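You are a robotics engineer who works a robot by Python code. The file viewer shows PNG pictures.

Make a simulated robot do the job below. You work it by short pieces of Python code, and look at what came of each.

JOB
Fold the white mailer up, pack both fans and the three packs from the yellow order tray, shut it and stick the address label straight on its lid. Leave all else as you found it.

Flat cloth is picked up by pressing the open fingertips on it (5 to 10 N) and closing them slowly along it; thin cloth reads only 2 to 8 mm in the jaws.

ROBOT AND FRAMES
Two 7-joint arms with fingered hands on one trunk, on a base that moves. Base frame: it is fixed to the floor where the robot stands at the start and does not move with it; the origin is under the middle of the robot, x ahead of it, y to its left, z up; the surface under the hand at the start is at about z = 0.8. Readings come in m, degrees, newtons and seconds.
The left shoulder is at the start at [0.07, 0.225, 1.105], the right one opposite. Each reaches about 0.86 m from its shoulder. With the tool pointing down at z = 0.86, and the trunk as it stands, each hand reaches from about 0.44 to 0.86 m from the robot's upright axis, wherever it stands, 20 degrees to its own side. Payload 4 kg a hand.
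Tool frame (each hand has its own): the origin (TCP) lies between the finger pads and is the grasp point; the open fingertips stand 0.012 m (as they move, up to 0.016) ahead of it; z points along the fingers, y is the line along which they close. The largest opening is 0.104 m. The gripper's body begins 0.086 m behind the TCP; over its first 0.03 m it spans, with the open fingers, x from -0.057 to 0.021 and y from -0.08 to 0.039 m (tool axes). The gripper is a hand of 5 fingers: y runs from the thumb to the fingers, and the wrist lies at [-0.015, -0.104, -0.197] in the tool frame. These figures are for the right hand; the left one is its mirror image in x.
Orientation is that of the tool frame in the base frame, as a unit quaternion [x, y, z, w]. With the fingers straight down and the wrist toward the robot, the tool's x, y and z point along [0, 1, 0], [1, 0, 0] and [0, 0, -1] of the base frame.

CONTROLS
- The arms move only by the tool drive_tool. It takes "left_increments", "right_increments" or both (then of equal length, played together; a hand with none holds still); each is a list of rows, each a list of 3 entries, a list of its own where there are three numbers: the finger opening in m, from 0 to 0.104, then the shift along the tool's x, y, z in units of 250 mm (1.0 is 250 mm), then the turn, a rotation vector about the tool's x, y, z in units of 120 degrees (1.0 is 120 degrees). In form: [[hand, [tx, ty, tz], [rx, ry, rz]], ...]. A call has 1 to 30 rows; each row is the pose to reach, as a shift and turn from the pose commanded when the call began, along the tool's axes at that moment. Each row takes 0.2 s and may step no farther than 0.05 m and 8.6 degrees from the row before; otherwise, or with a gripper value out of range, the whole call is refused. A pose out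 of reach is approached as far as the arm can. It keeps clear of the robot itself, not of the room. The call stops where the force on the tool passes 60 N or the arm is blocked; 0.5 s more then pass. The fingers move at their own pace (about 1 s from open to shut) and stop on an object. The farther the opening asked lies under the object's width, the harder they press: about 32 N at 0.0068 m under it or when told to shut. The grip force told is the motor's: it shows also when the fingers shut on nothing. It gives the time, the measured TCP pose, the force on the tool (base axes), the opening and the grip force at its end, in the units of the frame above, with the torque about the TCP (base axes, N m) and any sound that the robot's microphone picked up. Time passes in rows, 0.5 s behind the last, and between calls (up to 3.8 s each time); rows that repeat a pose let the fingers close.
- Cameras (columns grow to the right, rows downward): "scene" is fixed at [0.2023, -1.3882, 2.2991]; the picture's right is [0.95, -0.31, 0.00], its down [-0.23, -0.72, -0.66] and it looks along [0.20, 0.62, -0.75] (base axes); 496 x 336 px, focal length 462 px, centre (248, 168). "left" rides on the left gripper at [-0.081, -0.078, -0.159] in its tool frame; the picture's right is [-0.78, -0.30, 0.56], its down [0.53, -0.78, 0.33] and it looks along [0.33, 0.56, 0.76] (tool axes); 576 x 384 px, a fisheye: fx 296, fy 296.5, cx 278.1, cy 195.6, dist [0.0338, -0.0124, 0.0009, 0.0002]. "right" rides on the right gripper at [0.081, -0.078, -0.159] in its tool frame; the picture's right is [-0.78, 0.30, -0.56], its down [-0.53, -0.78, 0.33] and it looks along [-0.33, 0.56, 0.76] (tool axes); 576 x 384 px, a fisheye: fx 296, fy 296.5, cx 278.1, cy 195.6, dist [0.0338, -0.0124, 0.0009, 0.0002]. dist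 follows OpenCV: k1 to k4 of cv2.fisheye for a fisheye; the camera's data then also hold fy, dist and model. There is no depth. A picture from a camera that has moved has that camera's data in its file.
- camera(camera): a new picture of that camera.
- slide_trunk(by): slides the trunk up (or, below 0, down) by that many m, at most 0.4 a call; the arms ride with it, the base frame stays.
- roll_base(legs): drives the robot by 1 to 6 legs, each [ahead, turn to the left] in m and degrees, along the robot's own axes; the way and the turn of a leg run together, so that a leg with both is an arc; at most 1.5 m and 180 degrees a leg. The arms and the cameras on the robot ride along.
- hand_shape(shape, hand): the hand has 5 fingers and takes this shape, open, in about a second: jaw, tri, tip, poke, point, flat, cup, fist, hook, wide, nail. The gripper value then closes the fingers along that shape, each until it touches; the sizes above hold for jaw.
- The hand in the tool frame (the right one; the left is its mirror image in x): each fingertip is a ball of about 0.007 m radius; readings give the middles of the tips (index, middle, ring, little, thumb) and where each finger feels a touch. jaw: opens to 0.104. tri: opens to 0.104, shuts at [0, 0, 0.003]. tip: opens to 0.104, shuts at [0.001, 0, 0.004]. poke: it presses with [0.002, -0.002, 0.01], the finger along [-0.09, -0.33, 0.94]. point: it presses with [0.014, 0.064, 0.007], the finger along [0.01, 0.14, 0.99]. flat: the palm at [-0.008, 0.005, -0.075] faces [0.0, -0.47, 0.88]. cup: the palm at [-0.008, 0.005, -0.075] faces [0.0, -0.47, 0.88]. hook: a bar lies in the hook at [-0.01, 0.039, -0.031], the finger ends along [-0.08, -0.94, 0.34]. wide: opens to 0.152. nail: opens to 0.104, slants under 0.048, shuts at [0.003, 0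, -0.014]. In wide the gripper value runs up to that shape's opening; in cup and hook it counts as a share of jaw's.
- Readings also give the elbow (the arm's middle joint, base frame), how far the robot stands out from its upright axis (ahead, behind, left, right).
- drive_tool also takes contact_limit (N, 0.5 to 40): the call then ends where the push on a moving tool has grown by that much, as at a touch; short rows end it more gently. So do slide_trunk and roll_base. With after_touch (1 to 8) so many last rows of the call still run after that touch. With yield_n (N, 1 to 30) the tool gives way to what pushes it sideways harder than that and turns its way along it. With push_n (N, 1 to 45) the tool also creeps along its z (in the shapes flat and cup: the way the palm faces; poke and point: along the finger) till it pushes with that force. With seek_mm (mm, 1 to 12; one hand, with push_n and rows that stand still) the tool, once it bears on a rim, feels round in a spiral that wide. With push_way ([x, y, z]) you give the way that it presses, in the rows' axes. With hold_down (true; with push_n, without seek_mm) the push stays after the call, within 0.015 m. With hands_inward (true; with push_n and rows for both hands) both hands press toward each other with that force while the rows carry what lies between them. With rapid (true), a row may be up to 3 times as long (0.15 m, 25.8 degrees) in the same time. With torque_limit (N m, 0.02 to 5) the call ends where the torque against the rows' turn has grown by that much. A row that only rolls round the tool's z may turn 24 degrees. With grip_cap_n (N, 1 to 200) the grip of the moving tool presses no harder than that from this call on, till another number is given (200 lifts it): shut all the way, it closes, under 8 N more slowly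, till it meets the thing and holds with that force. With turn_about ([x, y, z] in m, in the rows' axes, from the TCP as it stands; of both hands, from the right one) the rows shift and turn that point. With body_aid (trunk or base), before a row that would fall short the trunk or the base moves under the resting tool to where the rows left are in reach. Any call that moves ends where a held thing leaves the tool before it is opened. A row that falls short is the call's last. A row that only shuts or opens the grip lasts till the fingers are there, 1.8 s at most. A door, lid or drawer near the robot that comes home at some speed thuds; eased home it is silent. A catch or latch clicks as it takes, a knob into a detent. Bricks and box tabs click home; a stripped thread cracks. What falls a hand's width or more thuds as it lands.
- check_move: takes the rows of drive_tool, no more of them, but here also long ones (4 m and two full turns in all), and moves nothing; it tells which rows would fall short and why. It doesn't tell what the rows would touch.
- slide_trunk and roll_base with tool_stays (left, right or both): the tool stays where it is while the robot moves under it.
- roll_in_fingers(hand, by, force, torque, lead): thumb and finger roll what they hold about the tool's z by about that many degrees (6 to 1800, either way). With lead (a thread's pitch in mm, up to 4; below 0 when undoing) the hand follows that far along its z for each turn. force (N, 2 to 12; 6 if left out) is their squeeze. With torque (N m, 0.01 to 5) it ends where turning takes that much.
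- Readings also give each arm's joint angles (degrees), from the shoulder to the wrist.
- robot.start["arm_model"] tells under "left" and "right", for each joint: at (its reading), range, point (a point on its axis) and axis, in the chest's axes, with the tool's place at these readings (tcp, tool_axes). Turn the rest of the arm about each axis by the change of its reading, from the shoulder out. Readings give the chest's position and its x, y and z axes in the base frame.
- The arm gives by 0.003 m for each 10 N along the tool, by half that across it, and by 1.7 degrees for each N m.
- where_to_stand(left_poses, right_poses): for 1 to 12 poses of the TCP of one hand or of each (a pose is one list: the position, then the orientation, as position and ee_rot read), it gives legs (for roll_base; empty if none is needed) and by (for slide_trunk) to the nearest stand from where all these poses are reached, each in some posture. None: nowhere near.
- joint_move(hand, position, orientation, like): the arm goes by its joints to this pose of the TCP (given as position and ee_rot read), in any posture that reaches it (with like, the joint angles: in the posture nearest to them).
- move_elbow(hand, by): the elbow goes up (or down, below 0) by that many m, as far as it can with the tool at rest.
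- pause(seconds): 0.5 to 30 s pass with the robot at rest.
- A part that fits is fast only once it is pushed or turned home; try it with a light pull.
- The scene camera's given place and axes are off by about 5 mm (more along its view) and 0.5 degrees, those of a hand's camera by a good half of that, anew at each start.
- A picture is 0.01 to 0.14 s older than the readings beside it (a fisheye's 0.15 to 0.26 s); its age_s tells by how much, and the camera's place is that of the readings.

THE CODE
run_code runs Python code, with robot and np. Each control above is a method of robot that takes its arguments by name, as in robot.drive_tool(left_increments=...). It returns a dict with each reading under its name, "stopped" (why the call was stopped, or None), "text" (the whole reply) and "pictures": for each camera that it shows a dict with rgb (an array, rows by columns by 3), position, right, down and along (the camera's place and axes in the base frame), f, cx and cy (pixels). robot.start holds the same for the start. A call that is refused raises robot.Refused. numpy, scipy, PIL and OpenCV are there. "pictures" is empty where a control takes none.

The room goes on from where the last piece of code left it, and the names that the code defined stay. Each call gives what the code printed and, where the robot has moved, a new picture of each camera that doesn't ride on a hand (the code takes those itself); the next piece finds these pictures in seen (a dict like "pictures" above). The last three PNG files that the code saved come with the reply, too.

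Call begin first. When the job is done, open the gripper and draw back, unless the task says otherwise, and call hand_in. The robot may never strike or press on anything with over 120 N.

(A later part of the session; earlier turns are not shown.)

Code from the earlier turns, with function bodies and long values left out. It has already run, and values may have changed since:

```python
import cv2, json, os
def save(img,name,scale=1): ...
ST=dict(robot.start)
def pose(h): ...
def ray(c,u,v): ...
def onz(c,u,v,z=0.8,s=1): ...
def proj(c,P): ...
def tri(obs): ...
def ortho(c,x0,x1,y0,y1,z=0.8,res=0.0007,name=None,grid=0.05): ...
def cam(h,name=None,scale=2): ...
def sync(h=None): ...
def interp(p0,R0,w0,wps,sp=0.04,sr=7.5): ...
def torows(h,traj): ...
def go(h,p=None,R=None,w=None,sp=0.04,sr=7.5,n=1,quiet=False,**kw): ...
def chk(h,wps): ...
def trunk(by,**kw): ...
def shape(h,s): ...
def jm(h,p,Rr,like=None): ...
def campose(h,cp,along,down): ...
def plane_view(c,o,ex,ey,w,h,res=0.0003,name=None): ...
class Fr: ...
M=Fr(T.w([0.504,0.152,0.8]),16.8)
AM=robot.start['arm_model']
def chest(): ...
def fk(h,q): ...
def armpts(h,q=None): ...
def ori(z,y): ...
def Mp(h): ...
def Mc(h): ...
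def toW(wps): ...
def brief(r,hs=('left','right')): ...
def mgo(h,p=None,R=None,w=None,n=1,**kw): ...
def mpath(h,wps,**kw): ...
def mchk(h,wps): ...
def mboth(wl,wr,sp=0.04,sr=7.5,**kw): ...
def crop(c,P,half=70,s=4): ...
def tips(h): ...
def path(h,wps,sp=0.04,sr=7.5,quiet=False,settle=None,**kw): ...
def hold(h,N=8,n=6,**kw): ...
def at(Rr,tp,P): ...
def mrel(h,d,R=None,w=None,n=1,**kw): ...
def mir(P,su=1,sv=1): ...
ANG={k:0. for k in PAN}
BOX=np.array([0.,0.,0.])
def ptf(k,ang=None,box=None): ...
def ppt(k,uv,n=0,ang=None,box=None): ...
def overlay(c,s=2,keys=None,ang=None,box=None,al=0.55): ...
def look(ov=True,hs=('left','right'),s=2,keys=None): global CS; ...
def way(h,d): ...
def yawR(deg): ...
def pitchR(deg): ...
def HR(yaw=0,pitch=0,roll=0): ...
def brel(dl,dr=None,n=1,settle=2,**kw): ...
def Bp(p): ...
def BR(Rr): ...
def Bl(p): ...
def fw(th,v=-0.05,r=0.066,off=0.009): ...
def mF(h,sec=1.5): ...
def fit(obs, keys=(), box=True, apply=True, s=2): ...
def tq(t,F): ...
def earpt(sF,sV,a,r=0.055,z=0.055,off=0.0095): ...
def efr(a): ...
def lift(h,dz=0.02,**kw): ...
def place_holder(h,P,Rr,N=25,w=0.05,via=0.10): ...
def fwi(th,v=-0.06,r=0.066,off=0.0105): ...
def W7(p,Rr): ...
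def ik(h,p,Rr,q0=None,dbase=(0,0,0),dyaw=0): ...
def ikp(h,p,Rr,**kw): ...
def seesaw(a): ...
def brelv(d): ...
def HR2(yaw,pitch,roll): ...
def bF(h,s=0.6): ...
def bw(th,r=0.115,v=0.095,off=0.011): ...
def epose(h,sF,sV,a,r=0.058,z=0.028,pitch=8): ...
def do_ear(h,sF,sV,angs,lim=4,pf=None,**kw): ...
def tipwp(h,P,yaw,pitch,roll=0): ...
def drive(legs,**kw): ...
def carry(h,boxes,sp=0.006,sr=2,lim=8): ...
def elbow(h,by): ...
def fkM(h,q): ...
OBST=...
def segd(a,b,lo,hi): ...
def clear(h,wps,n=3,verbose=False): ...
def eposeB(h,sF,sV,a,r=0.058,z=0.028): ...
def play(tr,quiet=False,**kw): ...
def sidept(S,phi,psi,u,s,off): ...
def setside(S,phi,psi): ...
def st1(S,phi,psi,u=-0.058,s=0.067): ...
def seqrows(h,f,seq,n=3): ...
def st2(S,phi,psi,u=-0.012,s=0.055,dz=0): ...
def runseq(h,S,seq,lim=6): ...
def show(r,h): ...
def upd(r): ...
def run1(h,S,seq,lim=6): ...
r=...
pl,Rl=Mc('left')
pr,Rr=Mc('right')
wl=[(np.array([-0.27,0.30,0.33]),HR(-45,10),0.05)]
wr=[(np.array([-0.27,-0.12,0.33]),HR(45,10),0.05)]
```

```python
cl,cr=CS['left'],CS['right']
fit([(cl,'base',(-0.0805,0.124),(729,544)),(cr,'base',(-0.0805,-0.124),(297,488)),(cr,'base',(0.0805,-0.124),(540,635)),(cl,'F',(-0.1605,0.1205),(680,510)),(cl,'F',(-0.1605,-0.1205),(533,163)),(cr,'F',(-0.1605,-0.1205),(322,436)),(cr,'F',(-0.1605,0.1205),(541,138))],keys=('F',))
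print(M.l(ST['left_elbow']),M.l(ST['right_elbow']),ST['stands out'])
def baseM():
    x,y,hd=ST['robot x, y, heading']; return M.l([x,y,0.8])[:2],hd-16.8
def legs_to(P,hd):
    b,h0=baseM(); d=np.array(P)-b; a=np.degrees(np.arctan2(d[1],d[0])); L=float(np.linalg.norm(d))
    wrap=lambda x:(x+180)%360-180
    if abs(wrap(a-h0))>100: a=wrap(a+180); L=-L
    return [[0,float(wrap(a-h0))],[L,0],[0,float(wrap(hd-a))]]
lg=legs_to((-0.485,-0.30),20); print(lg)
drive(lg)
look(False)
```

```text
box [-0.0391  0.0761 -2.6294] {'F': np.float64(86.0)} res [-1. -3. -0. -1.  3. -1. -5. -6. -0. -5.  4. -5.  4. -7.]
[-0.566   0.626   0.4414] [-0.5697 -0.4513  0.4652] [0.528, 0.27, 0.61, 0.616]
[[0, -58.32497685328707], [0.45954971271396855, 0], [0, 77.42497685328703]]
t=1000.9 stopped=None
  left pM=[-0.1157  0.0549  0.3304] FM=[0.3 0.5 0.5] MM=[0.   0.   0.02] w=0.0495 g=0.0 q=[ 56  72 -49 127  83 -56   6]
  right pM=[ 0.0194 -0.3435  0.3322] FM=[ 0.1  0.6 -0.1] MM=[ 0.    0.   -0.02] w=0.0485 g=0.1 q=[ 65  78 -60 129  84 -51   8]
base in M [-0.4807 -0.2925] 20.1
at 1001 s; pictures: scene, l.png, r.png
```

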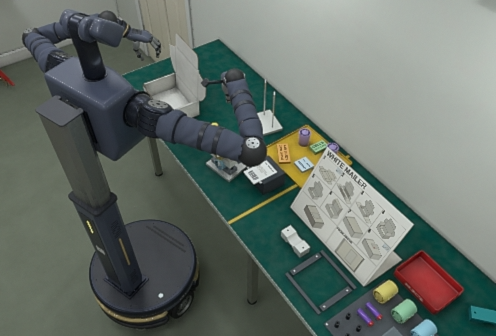

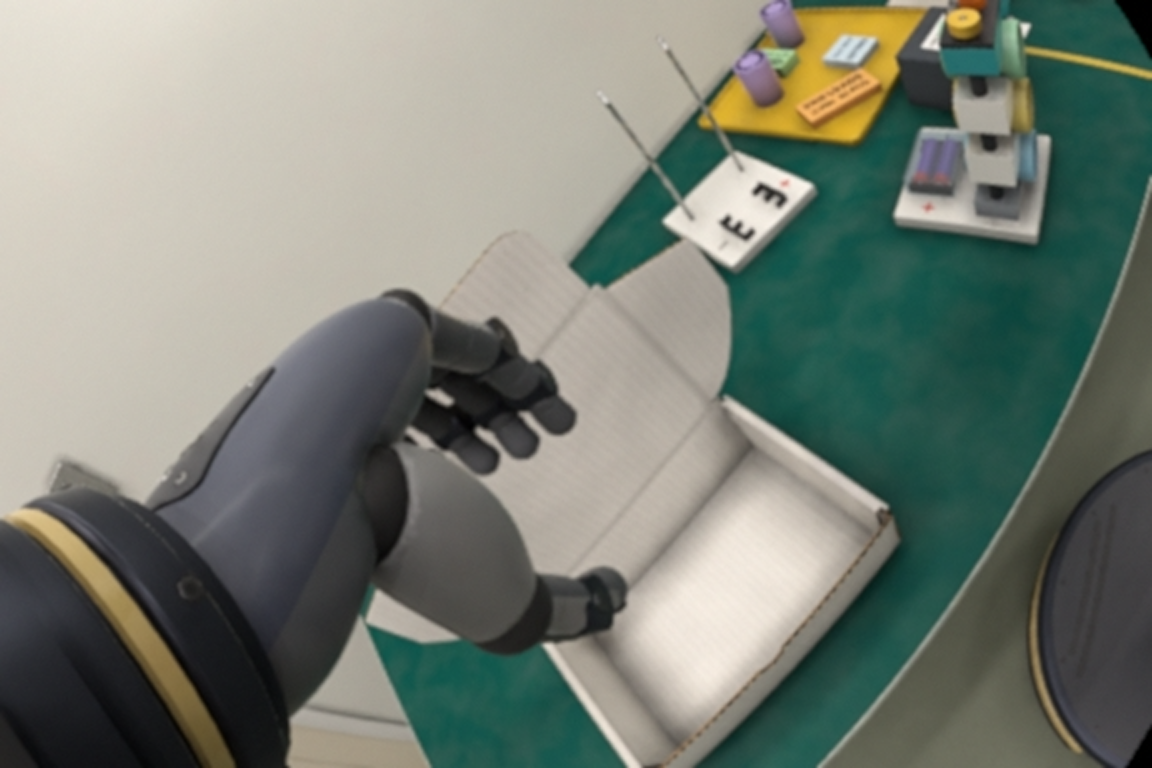

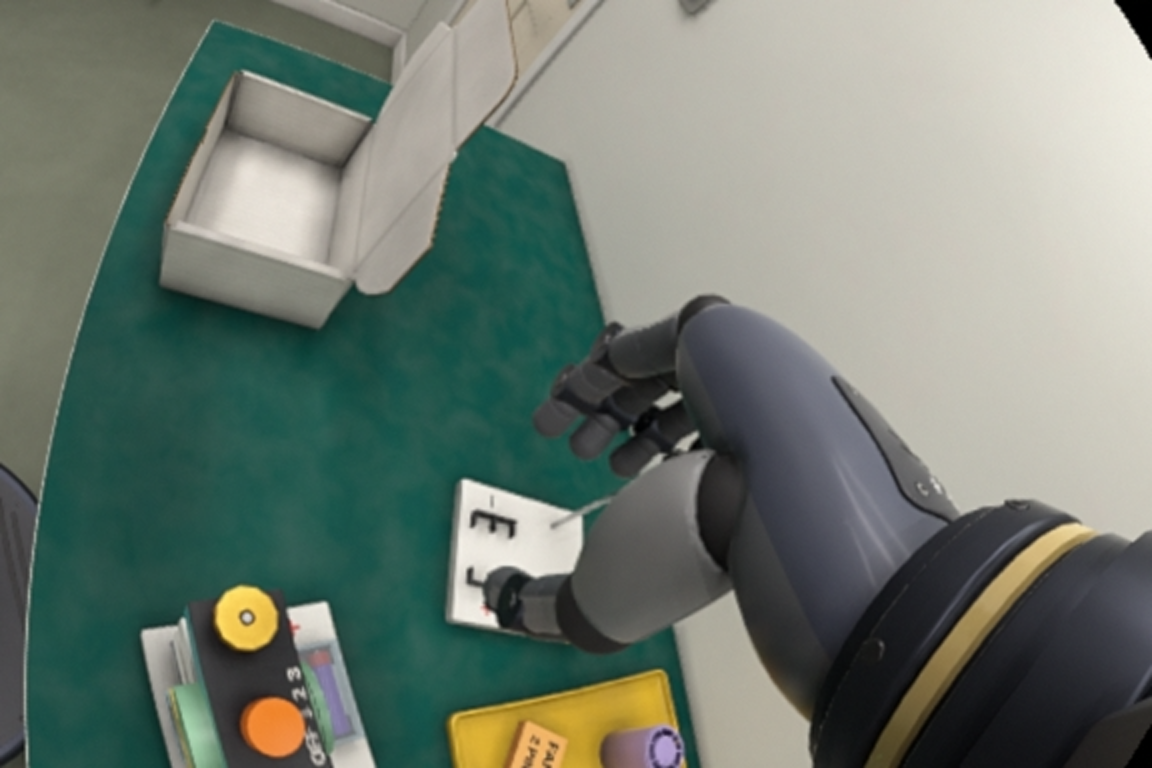

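```python
print(OBST)
wps=[(np.array([0.17,-0.58,0.27]),HR(15,-5),0.09)]
print(clear('right',wps)); 
if mchk('right',wps): mpath('right',wps,sp=0.03,sr=6)
T1=cam('right'); save(cv2.resize(T1['rgb'],None,fx=2,fy=2,interpolation=cv2.INTER_CUBIC),'a.png')
wps=[(np.array([0.27,-0.62,0.19]),HR(20,0),0.09)]
print(clear('right',wps)); 
if mchk('right',wps): mpath('right',wps,sp=0.03,sr=6)
T2=cam('right'); save(cv2.resize(T2['rgb'],None,fx=2,fy=2,interpolation=cv2.INTER_CUBIC),'b.png')
print(M.l(ST['right_elbow']))
```

```text
{'tower': ([-0.095, -0.48, 0], [-0.015, -0.35, 0.225]), 'rod1': ([0.275, -0.25, 0], [0.285, -0.24, 0.225]), 'rod2': ([0.255, -0.34, 0], [0.265, -0.33, 0.225])}
right clearance {'tower': (np.float64(0.152), array([ 0.05, -0.39,  0.32])), 'rod1': (np.float64(0.281), array([ 0.06, -0.41,  0.31])), 'rod2': (np.float64(0.219), array([ 0.09, -0.46,  0.3 ]))}
0.152
right every row is in reach
  dev right [ 0.0029  0.0041 -0.0031] 0.2 deg
t=1004.3 stopped=None
  right pM=[ 0.174  -0.5769  0.2669] FM=[ 0.5 -0.9  0.4] MM=[ 0.02  0.   -0.01] w=0.0913 g=0.2 q=[ 59  83 -59  98  75 -60  22]
  > left_mean force: [-0.14, -0.12, -0.04]
  > right_mean force: [0.13, -0.19, -0.11]
right clearance {'tower': (np.float64(0.199), array([ 0.23, -0.6 ,  0.22])), 'rod1': (np.float64(0.331), array([ 0.27, -0.62,  0.19])), 'rod2': (np.float64(0.245), array([ 0.21, -0.6 ,  0.24]))}
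0.199
right every row is in reach
  dev right [ 0.0021  0.0029 -0.0023] 0.2 deg
t=1006.1 stopped=None
  right pM=[ 0.2729 -0.6178  0.1877] FM=[0.  0.  1.2] MM=[0.02 0.03 0.01] w=0.0914 g=0.1 q=[ 58  69 -63  66  86 -45  -7]
  > left_mean force: [-0.15, -0.14, 0.28]
  > right_mean force: [0.24, 0.13, -0.15]
[-0.1226 -0.7292  0.4303]
at 1006 s; pictures: scene, a.png, b.png
```

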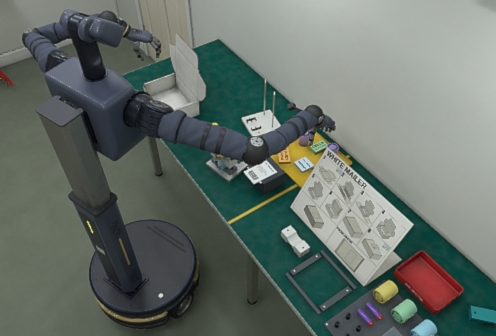

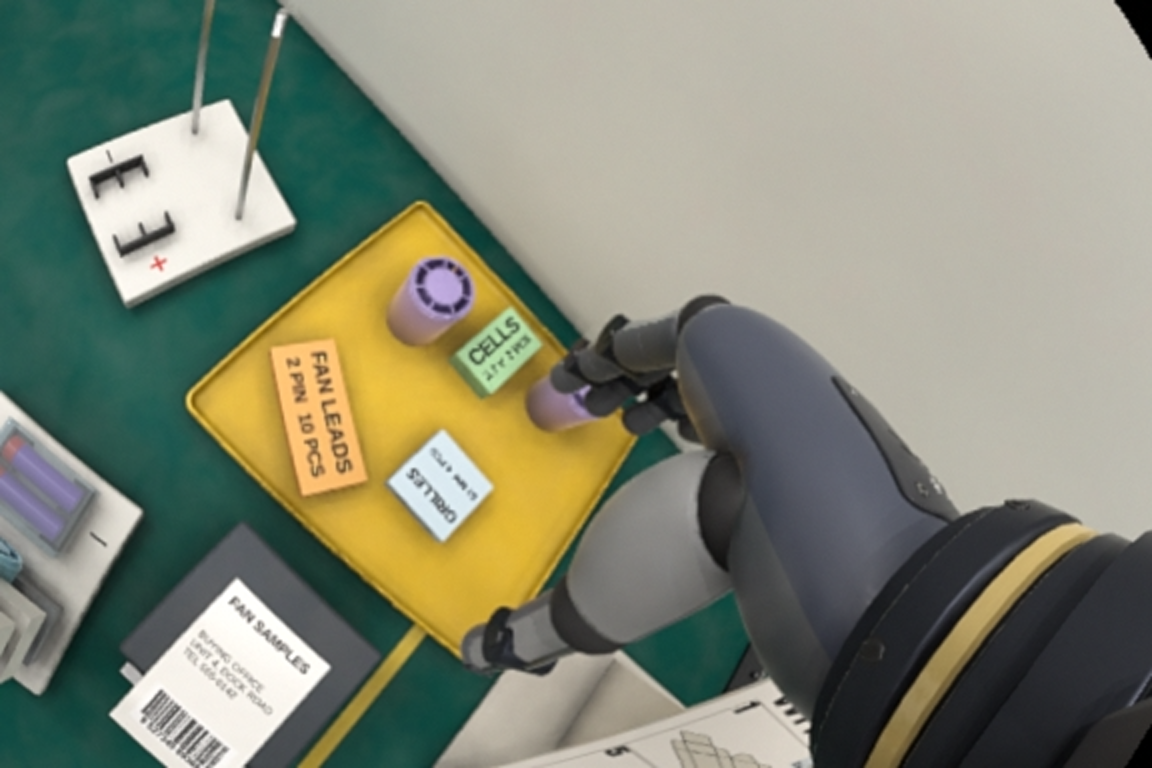

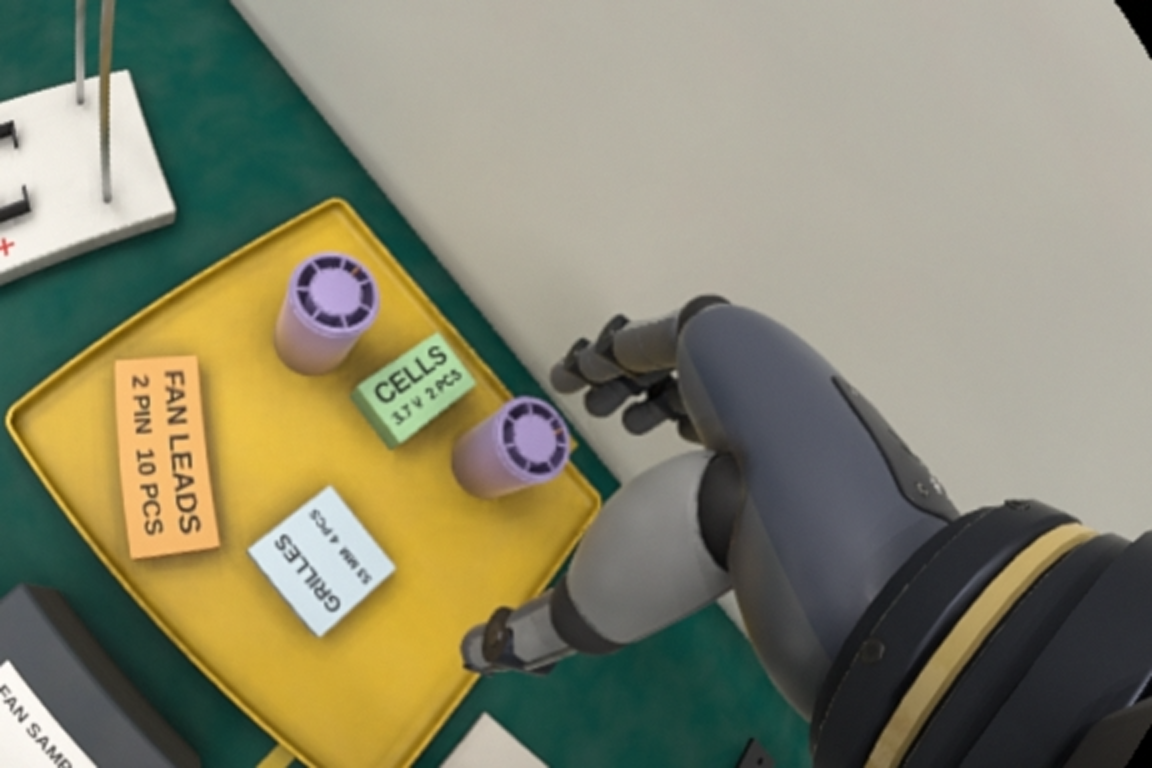

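```python
def T(*obs):
    p,res=tri([(c,u,v,2) for c,(u,v) in obs]); return M.l(p),res
pts={'or':([(271,348),(333,338),(368,482),(304,496)],[(114,361),(196,355),(219,546),(132,558)]),
'bl':([(442,429),(494,487),(443,542),(387,481)],[(329,486),(396,567),(321,636),(248,551)]),
'gr':([(512,306),(542,344),(487,391),(455,353)],[(438,333),(476,382),(397,443),(358,386)]),
'f1':([(443,287)],[(334,291)]),'tray':([(422,202),(187,402)],[(338,199),(7,420)]),'rod':([(239,217),(195,132)],[(106,200),(80,102)])}
IT={}
for k,(a,b) in pts.items():
    P=[T((T1,x),(T2,y)) for x,y in zip(a,b)]
    for p,r in P: print(k,p,r)
    IT[k]=np.array([p for p,r in P])
    if len(P)==4:
        Q=IT[k]; print('  centre',Q.mean(0),'sides',[round(np.linalg.norm(Q[i]-Q[(i+1)%4]),4) for i in range(4)],'angles',[round(np.degrees(np.arctan2(*(Q[(i+1)%4]-Q[i])[[1,0]])),1) for i in range(4)])
def cr_(c,x0,y0,x1,y1,s=6): return cv2.resize(c['rgb'][y0//2:y1//2,x0//2:x1//2],None,fx=s,fy=s,interpolation=cv2.INTER_CUBIC)
save(cr_(T2,240,220,620,520),'a.png'); save(cr_(T1,360,230,640,450),'b.png')
```

```text
or [ 0.219  -0.4352  0.015 ] [0.0008, 0.0008]
or [ 0.2613 -0.459   0.0124] [0.0008, 0.0008]
or [ 0.2034 -0.5523  0.0177] [0.0002, 0.0002]
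or [ 0.1634 -0.5272  0.0162] [0.0002, 0.0002]
  centre [ 0.2118 -0.4934  0.0153] sides [np.float64(0.0485), np.float64(0.11), np.float64(0.0473), np.float64(0.1075)] angles [np.float64(-29.4), np.float64(-121.8), np.float64(147.8), np.float64(58.8)]
bl [ 0.2739 -0.5663  0.0165] [0.0008, 0.0008]
bl [ 0.2697 -0.6256  0.0213] [0.0002, 0.0002]
bl [ 0.2126 -0.6246  0.0109] [0.0001, 0.0001]
bl [ 0.2152 -0.5634  0.0117] [0.0009, 0.0009]
  centre [ 0.2428 -0.595   0.0151] sides [np.float64(0.0596), np.float64(0.058), np.float64(0.0613), np.float64(0.059)] angles [np.float64(-94.1), np.float64(179.0), np.float64(87.6), np.float64(-2.8)]
gr [ 0.397  -0.536   0.0217] [0.0016, 0.0016]
gr [ 0.3935 -0.5774  0.0231] [0.0008, 0.0008]
gr [ 0.3277 -0.573   0.0113] [0.0019, 0.0019]
gr [ 0.3308 -0.5316  0.0118] [0.0006, 0.0006]
  centre [ 0.3622 -0.5545  0.017 ] sides [np.float64(0.0415), np.float64(0.067), np.float64(0.0416), np.float64(0.067)] angles [np.float64(-94.8), np.float64(176.2), np.float64(85.7), np.float64(-3.9)]
f1 [ 0.3277 -0.4885  0.0691] [0.0007, 0.0007]
tray [ 0.4108 -0.4131  0.0088] [0.0009, 0.0009]
tray [ 0.149  -0.423   0.0065] [0.0006, 0.0006]
rod [ 0.2681 -0.3364  0.0131] [0.0012, 0.0012]
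rod [ 0.2872 -0.2461  0.0116] [0.0009, 0.0009]
at 1006 s; pictures: a.png, b.png
```

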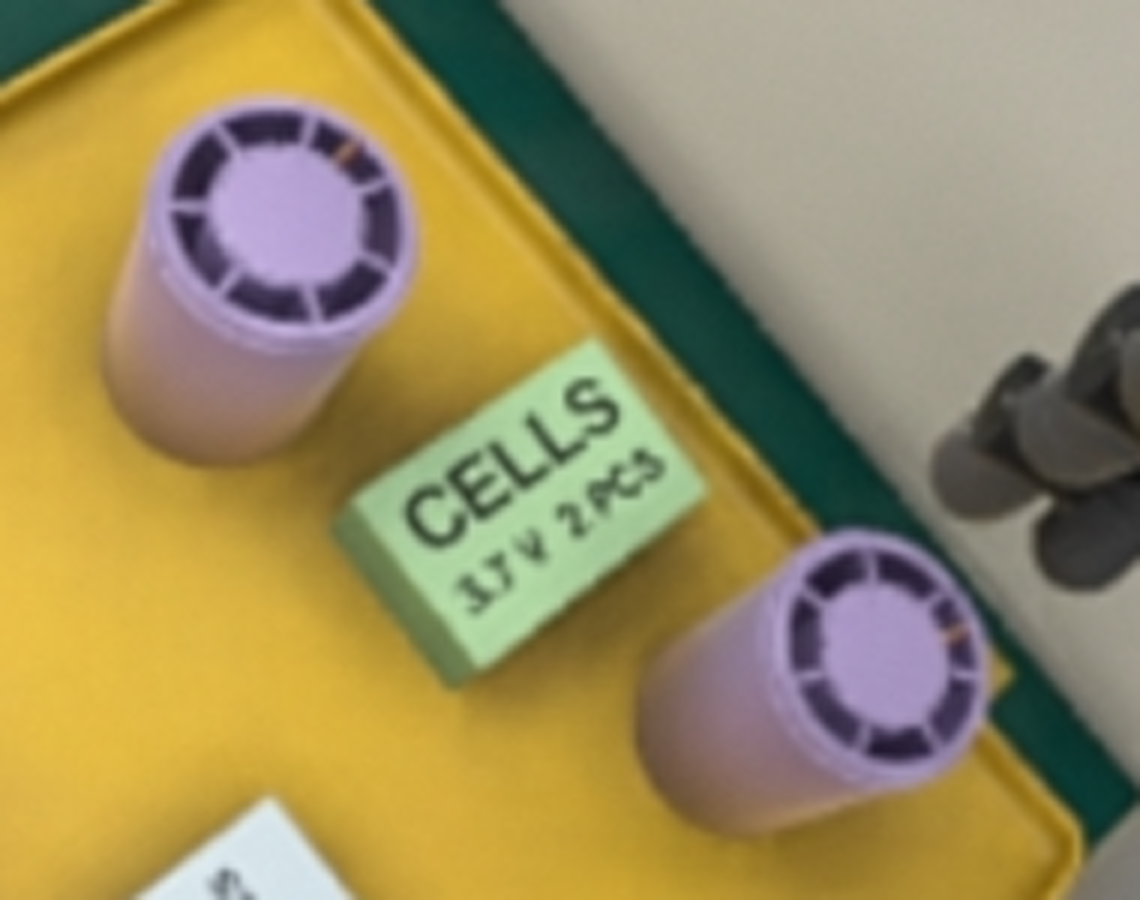

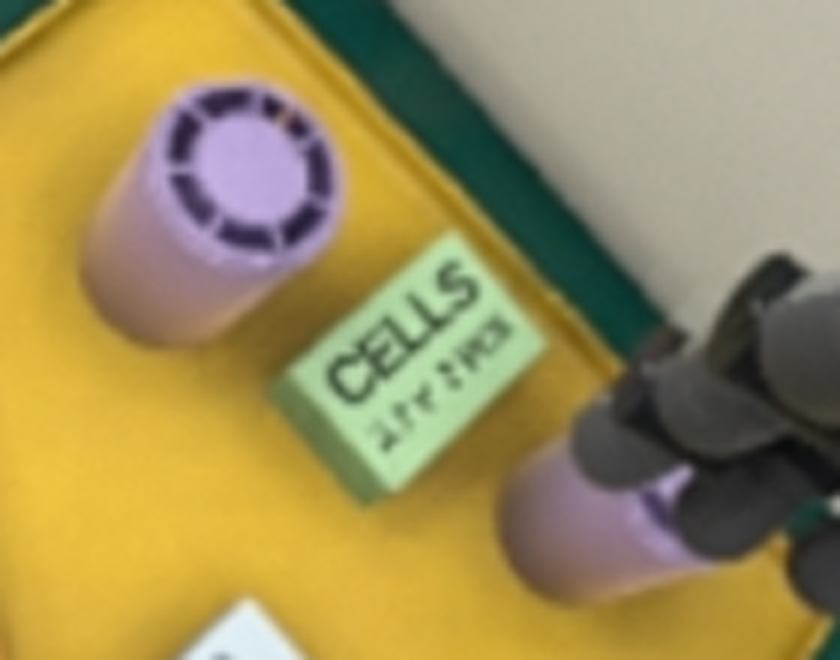

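```python
def Z(c,uv,z): return M.l(onz(c,uv[0],uv[1],0.8+z,2))
f1=Z(T2,(334.5,292),0.069); f2=Z(T2,(534.5,438),0.069); print('fans',f1,f2,Z(T1,(443,287),0.069))
print('fan dia',np.linalg.norm(Z(T2,(289,292),0.069)-Z(T2,(379.3,295),0.069)))
print('fan base near edge',Z(T2,(305,374),0.003),Z(T2,(462,485),0.003))
G=np.array([T((T1,a),(T2,b))[0] for a,b in zip([(512,306.7),(542.7,343.7),(491,393.7),(455.7,354)],[(439,332.3),(476.7,383.3),(400.7,443),(356.7,386.3)])]); print(G,G.mean(0))
print('green@.022',np.array([Z(T2,b,0.022) for b in [(439,332.3),(476.7,383.3),(400.7,443),(356.7,386.3)]]))
print('board',Z(T2,(487,713),0),Z(T1,(622,652),0),Z(T1,(435,765),0),Z(T1,(770,679),0.26), M.l([0.842,-0.352,1.06]),M.l([0.70,-0.40,0.8]))
print('leg',M.l(onz(seen['scene'],252,301,0.0)),M.l(onz(seen['scene'],159,175,0.0)))
print('wall',Z(T2,(230,0),0),Z(T2,(600,460),0))
print(AM['right']['range'])
r=shape('right','tri'); mgo('right',None,None,0.06,n=5,quiet=True); print(ST['right_fingertips'])
```

```text
fans [ 0.3269 -0.4894  0.069 ] [ 0.3673 -0.6229  0.069 ] [ 0.3286 -0.4883  0.069 ]
fan dia 0.050994644112947345
fan base near edge [ 0.3114 -0.5049  0.003 ] [ 0.3455 -0.6226  0.003 ]
[[ 0.3974 -0.5363  0.0215]
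 [ 0.3956 -0.5782  0.0205]
 [ 0.3244 -0.575   0.0206]
 [ 0.326  -0.5322  0.0202]] [ 0.3608 -0.5554  0.0207]
green@.022 [[ 0.3959 -0.5366  0.022 ]
 [ 0.3931 -0.5787  0.022 ]
 [ 0.323  -0.5755  0.022 ]
 [ 0.3246 -0.5326  0.022 ]]
board [ 0.2503 -0.7355  0.    ] [ 0.2504 -0.8205  0.    ] [ 0.0771 -0.7334  0.    ] [ 0.1904 -0.7162  0.26  ] [ 0.2019 -0.7376  0.26  ] [ 0.0521 -0.7425  0.    ]
leg [-0.0858 -0.676  -0.8   ] [-0.087   0.3814 -0.8   ]
wall [ 0.456  -0.1739  0.    ] [ 0.4502 -0.6861  0.    ]
[[-66.0, 170.0], [-23.0, 147.0], [-147.0, 147.0], [2.0, 144.0], [-164.0, 164.0], [-115.0, 115.0], [-172.0, 172.0]]
right tri [[0.0083, 0.0566, 0.0019], [-0.0092, 0.0577, 0.0035], [-0.025, -0.0066, -0.0534], [-0.0371, -0.0081, -0.0556], [-0.0001, -0.0595, 0.0025]] 0.0975
[[0.008, 0.0374, 0.0041], [-0.009, 0.0369, 0.0041], [-0.0245, -0.0067, -0.0547], [-0.0372, -0.0084, -0.0613], [-0.0004, -0.0382, 0.0032]]
at 1009 s; pictures: scene
```

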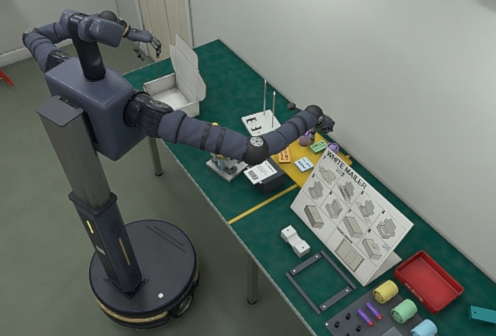

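```python
OBST['board']=([0.04,-1.15,0],[0.26,-0.72,0.27]); OBST['printer']=([-0.04,-0.65,0],[0.12,-0.50,0.10])
def lidobs():
    P=np.array([Bp([0.085,-0.185,0.08]),Bp([0.12,0.185,0.315])]); return ([P[:,0].min()+0.005,P[:,1].min(),0.08],[P[:,0].max(),P[:,1].max(),0.315])
OBST['lid']=lidobs()
picks={'or':([0.2118,-0.4934,0.015],HR(-31.5)),'bl':([0.2428,-0.595,0.015],HR(-2)),'f1':([0.327,-0.489,0.055],HR(20)),'f2':([0.367,-0.623,0.055],HR(5)),'gr':([0.36,-0.5555,0.016],HR(-3))}
places={'stack':(Bp([0.012,-0.047,0.016]),BR(HR(90))),'fb':(Bp([0.027,0.05,0.055]),BR(HR(90))),'ff':(Bp([-0.026,0.05,0.055]),BR(HR(90))),'up':(Bp([-0.02,0.0,0.2]),BR(HR(90)))}
b,h0=baseM(); cz=M.l(ST['chest position'])[2]; print(b,h0,cz)
def test(P,hd,z,poses,h='right'):
    print('stand',P,hd,z)
    q=None
    for k,(p,Rr) in poses.items():
        q,e,a,PP=ik(h,p,Rr,q0=q,dbase=(P[0]-b[0],P[1]-b[1],z-cz),dyaw=hd-h0)
        cl_={n:round(float(segd(PP[0],PP[1],*OBST[n])-0.045),3) for n in OBST}
        m=min(cl_,key=cl_.get)
        print('  ',k,q.round(0),'err %.0f %.0f'%(e,a),'elbow',PP[0].round(2),m,cl_[m])
test((-0.42,-0.33),25,0.49,{**picks,**places})
test((-0.42,-0.30),40,0.49,{**picks,**places})
test((-0.42,-0.30),65,0.49,places)
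```

```text
[-0.4807 -0.2924] 20.099999999999998 0.49459999999999993
stand (-0.42, -0.33) 25 0.49
   or [ 31.  55. -60.  93.  19. -76. 102.] err 0 0 elbow [-0.05 -0.69  0.32] board 0.049
   bl [ 30.  71. -65.  86.  29. -36.  74.] err 0 0 elbow [-0.07 -0.76  0.39] board 0.004
   f1 [ 47.  57. -67.  69.  58. -35.  25.] err 0 0 elbow [-0.01 -0.69  0.36] board 0.05
   f2 [ 46.  59. -63.  52.  70. -32.  16.] err 0 0 elbow [-0.02 -0.7   0.37] board 0.015
   gr [ 45.  51. -62.  54.  46. -36.  45.] err 0 0 elbow [-0.01 -0.66  0.34] board 0.043
   stack [ 52.  -0. -84.  63.  51. -41.   4.] err 0 0 elbow [-0.03 -0.38  0.29] tower 0.011
   fb [ 62. -22. -90.  27.  78. -36. -15.] err 2 1 elbow [-0.08 -0.27  0.35] lid -0.001
   ff [ 62. -21. -95.  38.  68. -36.   2.] err 0 0 elbow [-0.08 -0.27  0.35] lid 0.05
   up [ 77.  -4. -90.  75.  64. -53.  21.] err 0 0 elbow [ 0.01 -0.33  0.41] lid 0.07
stand (-0.42, -0.3) 40 0.49
   or [ 26.  80. -73. 101.  25. -63. 125.] err 0 0 elbow [ 0.02 -0.65  0.43] tower 0.069
   bl [ 20.  91. -80.  88.   2. -21. 123.] err 0 0 elbow [-0.   -0.68  0.48] board 0.049
   f1 [ 40.  83. -79.  77.  65. -17.  37.] err 0 0 elbow [ 0.02 -0.65  0.45] board 0.102
   f2 [ 28.  82. -70.  57. 106. -15.   5.] err 0 0 elbow [ 0.02 -0.66  0.44] board 0.027
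   gr [ 24.  75. -60.  63.  53. -23.  59.] err 0 0 elbow [ 0.02 -0.64  0.4 ] board 0.078
   stack [ 49.  25. -83.  87.  39. -43.  24.] err 0 0 elbow [ 0.04 -0.37  0.29] lid 0.009
   fb [ 57.  10. -80.  67.  51. -44.  13.] err 0 0 elbow [ 0.02 -0.28  0.31] lid -0.01
   ff [ 55.   8. -81.  73.  42. -48.  22.] err 0 0 elbow [ 0.   -0.28  0.3 ] lid 0.023
   up [ 64.  20. -75.  98.  50. -66.  29.] err 0 0 elbow [ 0.06 -0.32  0.36] lid 0.043
stand (-0.42, -0.3) 65 0.49
   stack [ 23.  53. -58. 107.  26. -44.  36.] err 0 0 elbow [ 0.08 -0.36  0.3 ] lid 0.001
   fb [ 37.  43. -58.  94.  38. -50.  26.] err 0 0 elbow [ 0.07 -0.28  0.3 ] lid -0.036
   ff [ 36.  39. -59.  98.  31. -55.  33.] err 0 0 elbow [ 0.06 -0.27  0.28] lid -0.004
   up [ 43.  50. -52. 121.  43. -73.  37.] err 0 0 elbow [ 0.1  -0.29  0.34] lid 0.023
at 1009 s; pictures: none, as the robot has not moved
```

```python
test((-0.41,-0.285),36,0.49,picks)
test((-0.60,0.0),10,0.49,places)
def robrel(p,Rr):
    b,h0=baseM(); return np.r_[b,0]+yawR(h0).apply(p),yawR(h0)*Rr
def park(h,w=None,yaw=None,z=0.37,**kw):
    sg=1 if h=='left' else -1
    p,Rr=robrel([0.47,sg*0.20,z],HR(-sg*40 if yaw is None else yaw,0))
    wps=[(p,Rr,w)]
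    if mchk(h,wps): return mpath(h,wps,sp=0.03,sr=6,quiet=True,**kw)
mrel('right',[-0.05,0.03,0.12],quiet=True,sp=0.03)
park('right',0.066,yaw=0); park('left')
drive([[0,-14],[0.071,0],[0,30]])
```

```text
stand (-0.41, -0.285) 36 0.49
   or [ 25.  78. -69. 102.  24. -64. 121.] err 0 0 elbow [ 0.   -0.66  0.41] tower 0.066
   bl [ 19.  89. -75.  88.   8. -21. 113.] err 0 0 elbow [-0.02 -0.69  0.47] board 0.045
   f1 [ 39.  80. -74.  77.  66. -20.  33.] err 0 0 elbow [ 0.01 -0.66  0.43] board 0.096
   f2 [ 31.  79. -67.  57.  98. -18.   7.] err 0 0 elbow [ 0.01 -0.66  0.43] board 0.026
   gr [ 27.  72. -59.  63.  52. -26.  54.] err 0 0 elbow [ 0.01 -0.64  0.39] board 0.074
stand (-0.6, 0.0) 10 0.49
   stack [ 52.  24. -73.  64.  89. -49. -54.] err 0 0 elbow [-0.23 -0.29  0.3 ] lid 0.016
   fb [ 59.  10. -74.  51.  87. -51. -50.] err 0 0 elbow [-0.21 -0.2   0.32] lid -0.003
   ff [ 56.  16. -77.  68.  79. -48. -35.] err 0 0 elbow [-0.21 -0.24  0.31] lid 0.05
   up [ 67.  28. -72.  88.  84. -61. -25.] err 0 0 elbow [-0.19 -0.3   0.38] lid 0.078
right every row is in reach
  dev right [ 0.0031  0.0032 -0.0014] 0.4 deg
left every row is in reach
t=1018.8 stopped=None
  left pM=[-0.1458  0.1512  0.3703] FM=[ 0.8 -0.5  0.7] MM=[ 0.04 -0.05  0.  ] w=0.0495 g=0.0 q=[ 69  62 -50 122  83 -78  17]
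  right pM=[ 0.0908 -0.1681  0.3676] FM=[ 0.3 -0.5 -0.2] MM=[-0.03 -0.03 -0.03] w=0.0659 g=0.1 q=[ 79  55 -61 129  62 -96  66]
base in M [-0.4073 -0.288 ] 35.9
at 1019 s; pictures: scene
```

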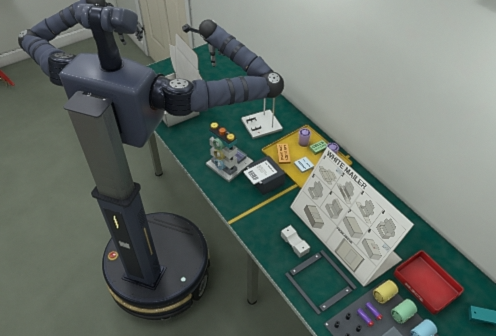

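```python
def mark(c,pts,s=2,poly=None):
    im=cv2.resize(c['rgb'],None,fx=s,fy=s,interpolation=cv2.INTER_CUBIC)
    for P in pts:
        uv=(proj(c,M.w(np.array(P,float)))[0]+.5)*s-.5; cv2.drawMarker(im,(int(round(uv[0])),int(round(uv[1]))),(255,0,0),0,10,1)
    return im
def rect(c,L,W,ang,z):
    return [np.array([c[0],c[1],z])+yawR(ang).apply([a*L/2,b*W/2,0]) for a,b in((1,1),(1,-1),(-1,-1),(-1,1))]
Ro=HR(-31.5)
wps=[(np.array([0.19,-0.47,0.33]),HR(-20),0.068),(np.array([0.2118,-0.4934,0.16]),Ro,0.068),(np.array([0.2118,-0.4934,0.06]),Ro,0.068)]
clear('right',wps)
if mchk('right',wps): mpath('right',wps,sp=0.025,sr=6)
c=cam('right'); T3=c; save(mark(c,rect((0.2118,-0.4934),0.109,0.048,58.5,0.015)+rect((0.2428,-0.595),0.06,0.06,-2,0.015)+[[0.327,-0.489,0.069],[0.367,-0.623,0.069]]),'r.png')
print(M.l(ST['right_elbow']),tips('right'))
```

```text
right clearance {'tower': (np.float64(0.084), array([ 0.21, -0.49,  0.06])), 'rod1': (np.float64(0.13), array([ 0.21, -0.49,  0.06])), 'rod2': (np.float64(0.052), array([ 0.21, -0.49,  0.06])), 'board': (np.float64(0.125), array([ 0.21, -0.49,  0.06])), 'printer': (np.float64(0.052), array([ 0.21, -0.49,  0.06])), 'lid': (np.float64(0.125), array([ 0.1 , -0.2 ,  0.36]))}
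right every row is in reach
t=1024.1 stopped=None
  right pM=[ 0.2115 -0.4922  0.0588] FM=[0.9 0.2 0.4] MM=[ 0.05 -0.01  0.01] w=0.0684 g=0.1 q=[ 41  83 -83 108  28 -66 120]
  > left_mean force: [0.23, -0.03, 0.12]
  > right_mean force: [0.1, 0.17, -0.3]
[ 0.002  -0.6659  0.4513] [[ 0.2501 -0.5072  0.0546]
 [ 0.2422 -0.5222  0.0558]
 [ 0.193  -0.5092  0.1136]
 [ 0.1849 -0.5191  0.1203]
 [ 0.176  -0.4706  0.0555]]
at 1024 s; pictures: scene, r.png
```

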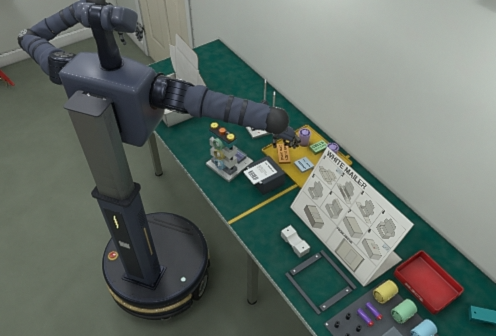

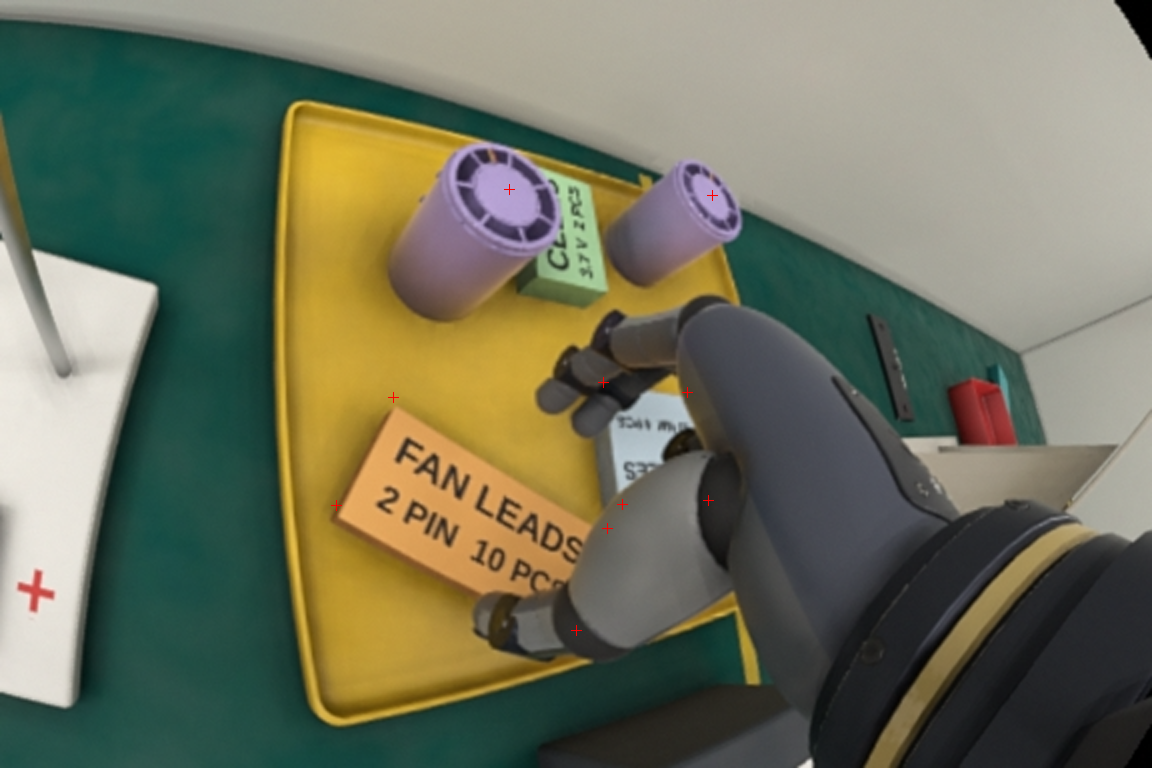

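```python
print([((proj(T3,M.w(t))[0]+.5)*2-.5).round(0) for t in tips('right')[[0,1,4]]])
print(T((T1,(271,348)),(T2,(114,361)),(T3,(333,514))),T((T1,(333,338)),(T2,(196,355)),(T3,(394,407))))
print('f1',T((T1,(443,287)),(T2,(334.5,292)),(T3,(505,194))),'f2',T((T2,(534.5,438)),(T3,(708,199))))
print('blue',T((T1,(442,429)),(T2,(329,486)),(T3,(607,396))))
print('green',T((T1,(491,393.7)),(T2,(400.7,443)),(T3,(608,289))),T((T1,(542.7,343.7)),(T2,(476.7,383.3)),(T3,(591,184))))
print(Z(T3,(333,514),0.015),Z(T3,(394,407),0.015),Z(T3,(505,194),0.069),Z(T3,(708,199),0.069))
save(cr_(T3,300,340,700,680),'a.png')
```

```text
[array([558., 395.]), array([595., 416.]), array([499., 619.])]
(array([ 0.2188, -0.4343,  0.0124]), [0.0017, 0.0005, 0.0016]) (array([ 0.2592, -0.4597,  0.0148]), [0.0018, 0.0009, 0.0023])
f1 (array([ 0.3283, -0.4887,  0.0666]), [0.0016, 0.0001, 0.0016]) f2 (array([ 0.3679, -0.6238,  0.0659]), [0.0013, 0.0013])
blue (array([ 0.271 , -0.5662,  0.0173]), [0.0031, 0.0021, 0.005])
green (array([ 0.323 , -0.5749,  0.0226]), [0.0011, 0.0006, 0.0006]) (array([ 0.392 , -0.5781,  0.0244]), [0.0021, 0.0007, 0.0014])
[ 0.2168 -0.4332  0.015 ] [ 0.2567 -0.4594  0.015 ] [ 0.324  -0.4869  0.069 ] [ 0.3624 -0.6181  0.069 ]
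at 1024 s; pictures: a.png
```

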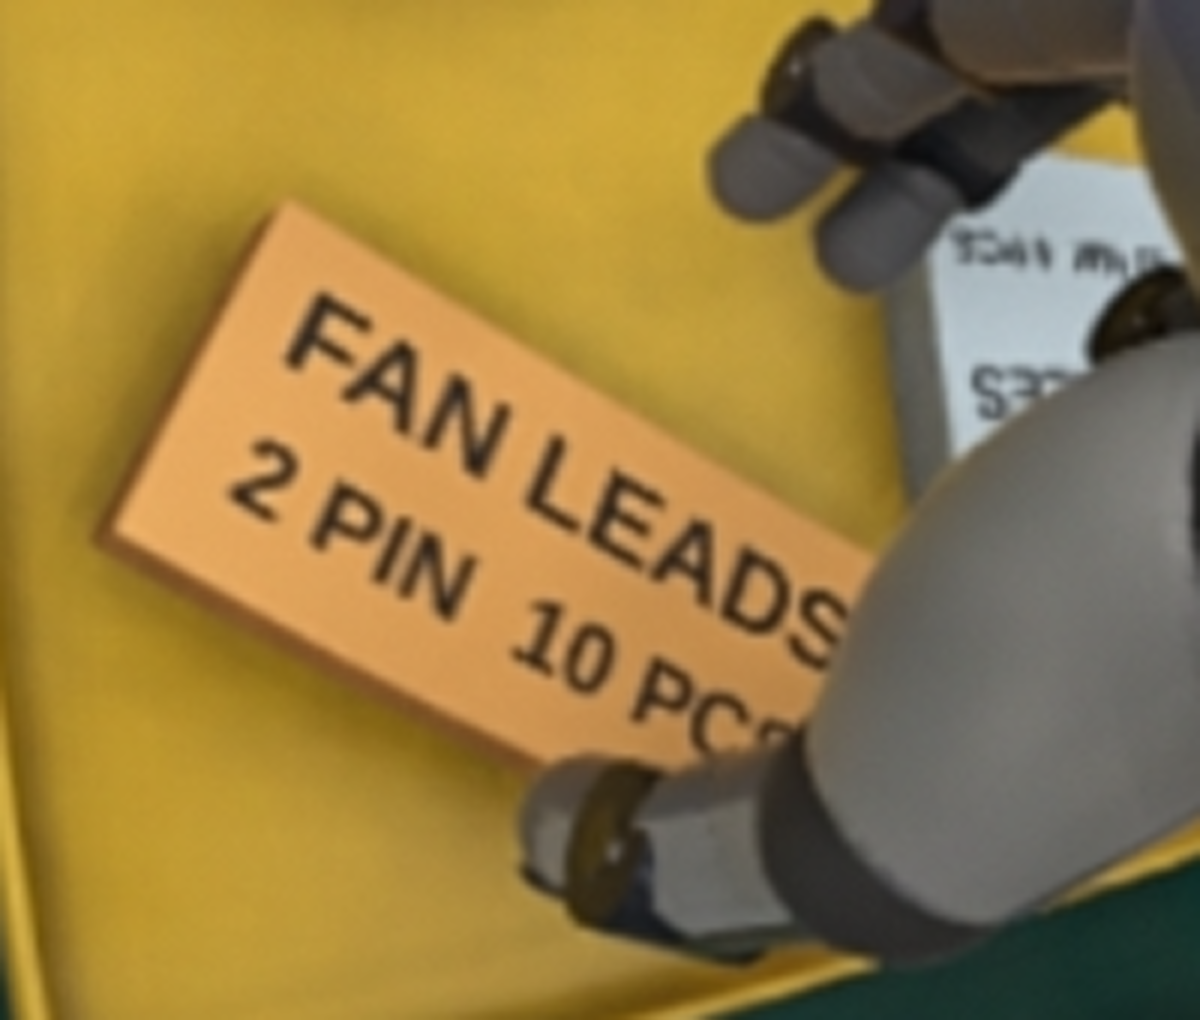

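```python
def grab(P,Rr,w,cap=12,zlow=0.010,up=0.0015,h='right'):
    r=mpath(h,[(np.array([P[0],P[1],0.045]),Rr,w,2)],sp=0.01,quiet=True,contact_limit=4)
    if r['stopped']: return False
    r=mpath(h,[(np.array([P[0],P[1],zlow]),Rr,w)],sp=0.0025,quiet=True,contact_limit=3)
    z=Mp(h)[0][2]; print('touch z',z,ST[h+'_touch'])
    if z>0.02: return False
    mgo(h,np.array([P[0],P[1],z+up]),Rr,n=2,quiet=True)
    r=mgo(h,None,None,0.0,n=7,grip_cap_n=cap,quiet=True); print('w',ST[h+'_width'],ST[h+'_finger_force'],ST[h+'_touch'],mF(h,0.5))
    global GZ; GZ=Mp(h)[0][2]
    return True
if grab((0.2095,-0.4927),Ro,0.068):
    mrel('right',[0,0,0.04],sp=0.008); print(mF('right',1.0))
c=cam('right','r.png')
```

```text
dev right [ 0.0004 -0.0005  0.0043] 0.4 deg
t=1028.7 stopped=stopped in row 14 (right hand): the force on the tool changed by as much as was asked; the commanded pose now lies on the row's line, as far along as the tool got
  right pM=[ 0.2097 -0.4933  0.0143] FM=[-0.9  0.5  0.3] MM=[-0.03 -0.   -0.01] w=0.0687 g=0.0 q=[ 37  78 -84 101  24 -63 124]
  > stopped in row 14 (right hand): the force on the tool changed by as much as was asked; the commanded pose now lies on the row's line, as far along as the tool got
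touch z 0.01429999999999998 None
w 0.0431 11.7 [[0.0086, 0.0227, 0.0034], [-0.0079, 0.023, 0.0032], None, None, [0.0009, -0.0261, 0.0029]] [ 0.37  0.32 -0.04]
t=1034.7 stopped=None
  right pM=[ 0.2086 -0.492   0.0562] FM=[ 0.5 -1.2 -0.3] MM=[ 0.05  0.02 -0.05] w=0.0431 g=12.0 q=[ 39  83 -82 108  28 -66 121]
  > left_mean force: [-0.06, 0.05, -0.54]
  > right_mean force: [0.1, -0.02, -0.64]
  > right_touch: [[0.009, 0.0225, 0.0042], [-0.0092, 0.0231, 0.0034], -, -, [0.0009, -0.0264, 0.0037]]
[ 0.01 -0.18 -0.19]
at 1036 s; pictures: scene, r.png
```

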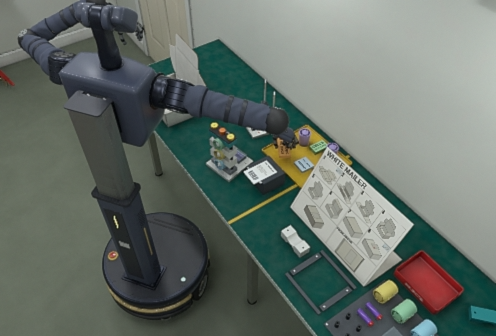

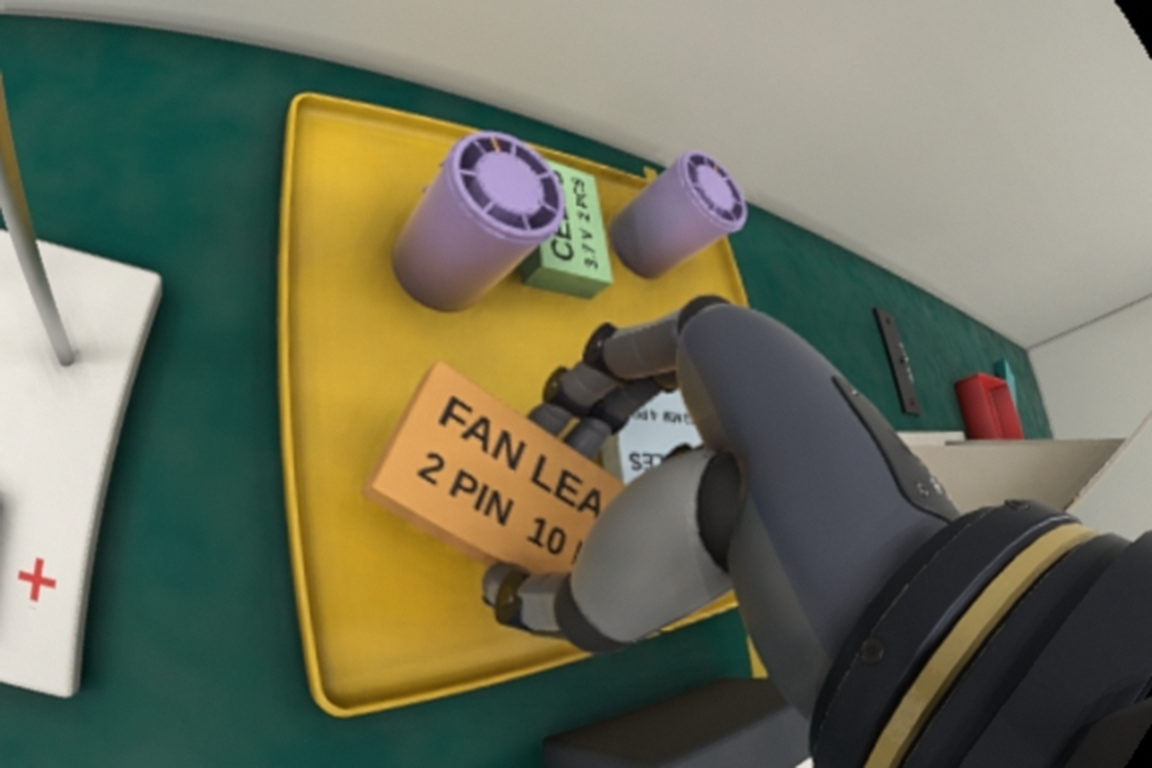

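```python
SA=((-0.41,-0.285),36); SB=((-0.60,0.0),10)
def up_and_go():
    p,Rr=Mc('right'); mpath('right',[(np.array([p[0]-0.01,p[1]+0.005,0.2]),Rr,None),(np.array([p[0]-0.04,max(p[1],-0.55)+0.02,0.33]),Rr,None)],sp=0.025,quiet=True)
    park('right',yaw=20)
    r=drive(legs_to(*SB)); return r
up_and_go()
RB=BR(HR(90))
wps=[(Bp([-0.03,-0.047,0.33]),BR(HR(70)),None),(Bp([0.0,-0.047,0.13]),RB,None)]
if mchk('right',wps): mpath('right',wps,sp=0.025,sr=6)
look()
```

```text
right every row is in reach
  dev right [ 0.0001 -0.0034  0.0029] 0.3 deg
t=1053.3 stopped=None
  left pM=[-0.1686  0.281   0.3694] FM=[ 0.  -0.3  0.3] MM=[-0.01  0.04  0.02] w=0.0495 g=0.1 q=[ 68  62 -50 123  82 -78  16]
  right pM=[-0.1052 -0.1155  0.3716] FM=[-0.4  0.4 -0.7] MM=[-0.04  0.03 -0.04] w=0.0425 g=11.7 q=[ 71  60 -52 128  70 -85  42]
  > right_touch: [[0.0087, 0.0233, 0.004], [-0.0088, 0.0227, 0.0035], -, -, [-0.0001, -0.0261, 0.0038]]
base in M [-0.5978  0.0053] 9.4
right every row is in reach
t=1057.5 stopped=None
  right pM=[-0.0408  0.0289  0.1321] FM=[-0.9  0.2 -1.2] MM=[ 0.04 -0.    0.02] w=0.0425 g=12.4 q=[ 55  31 -64  82  82 -61 -39]
  > left_mean force: [0.31, 0.16, 0.2]
  > right_mean force: [0.27, 0.25, -0.47]
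  > right_touch: [[0.0082, 0.0228, 0.0039], [-0.0087, 0.0237, 0.0021], -, -, [0.0007, -0.0262, 0.0028]]
at 1058 s; pictures: scene, l.png, r.png
```

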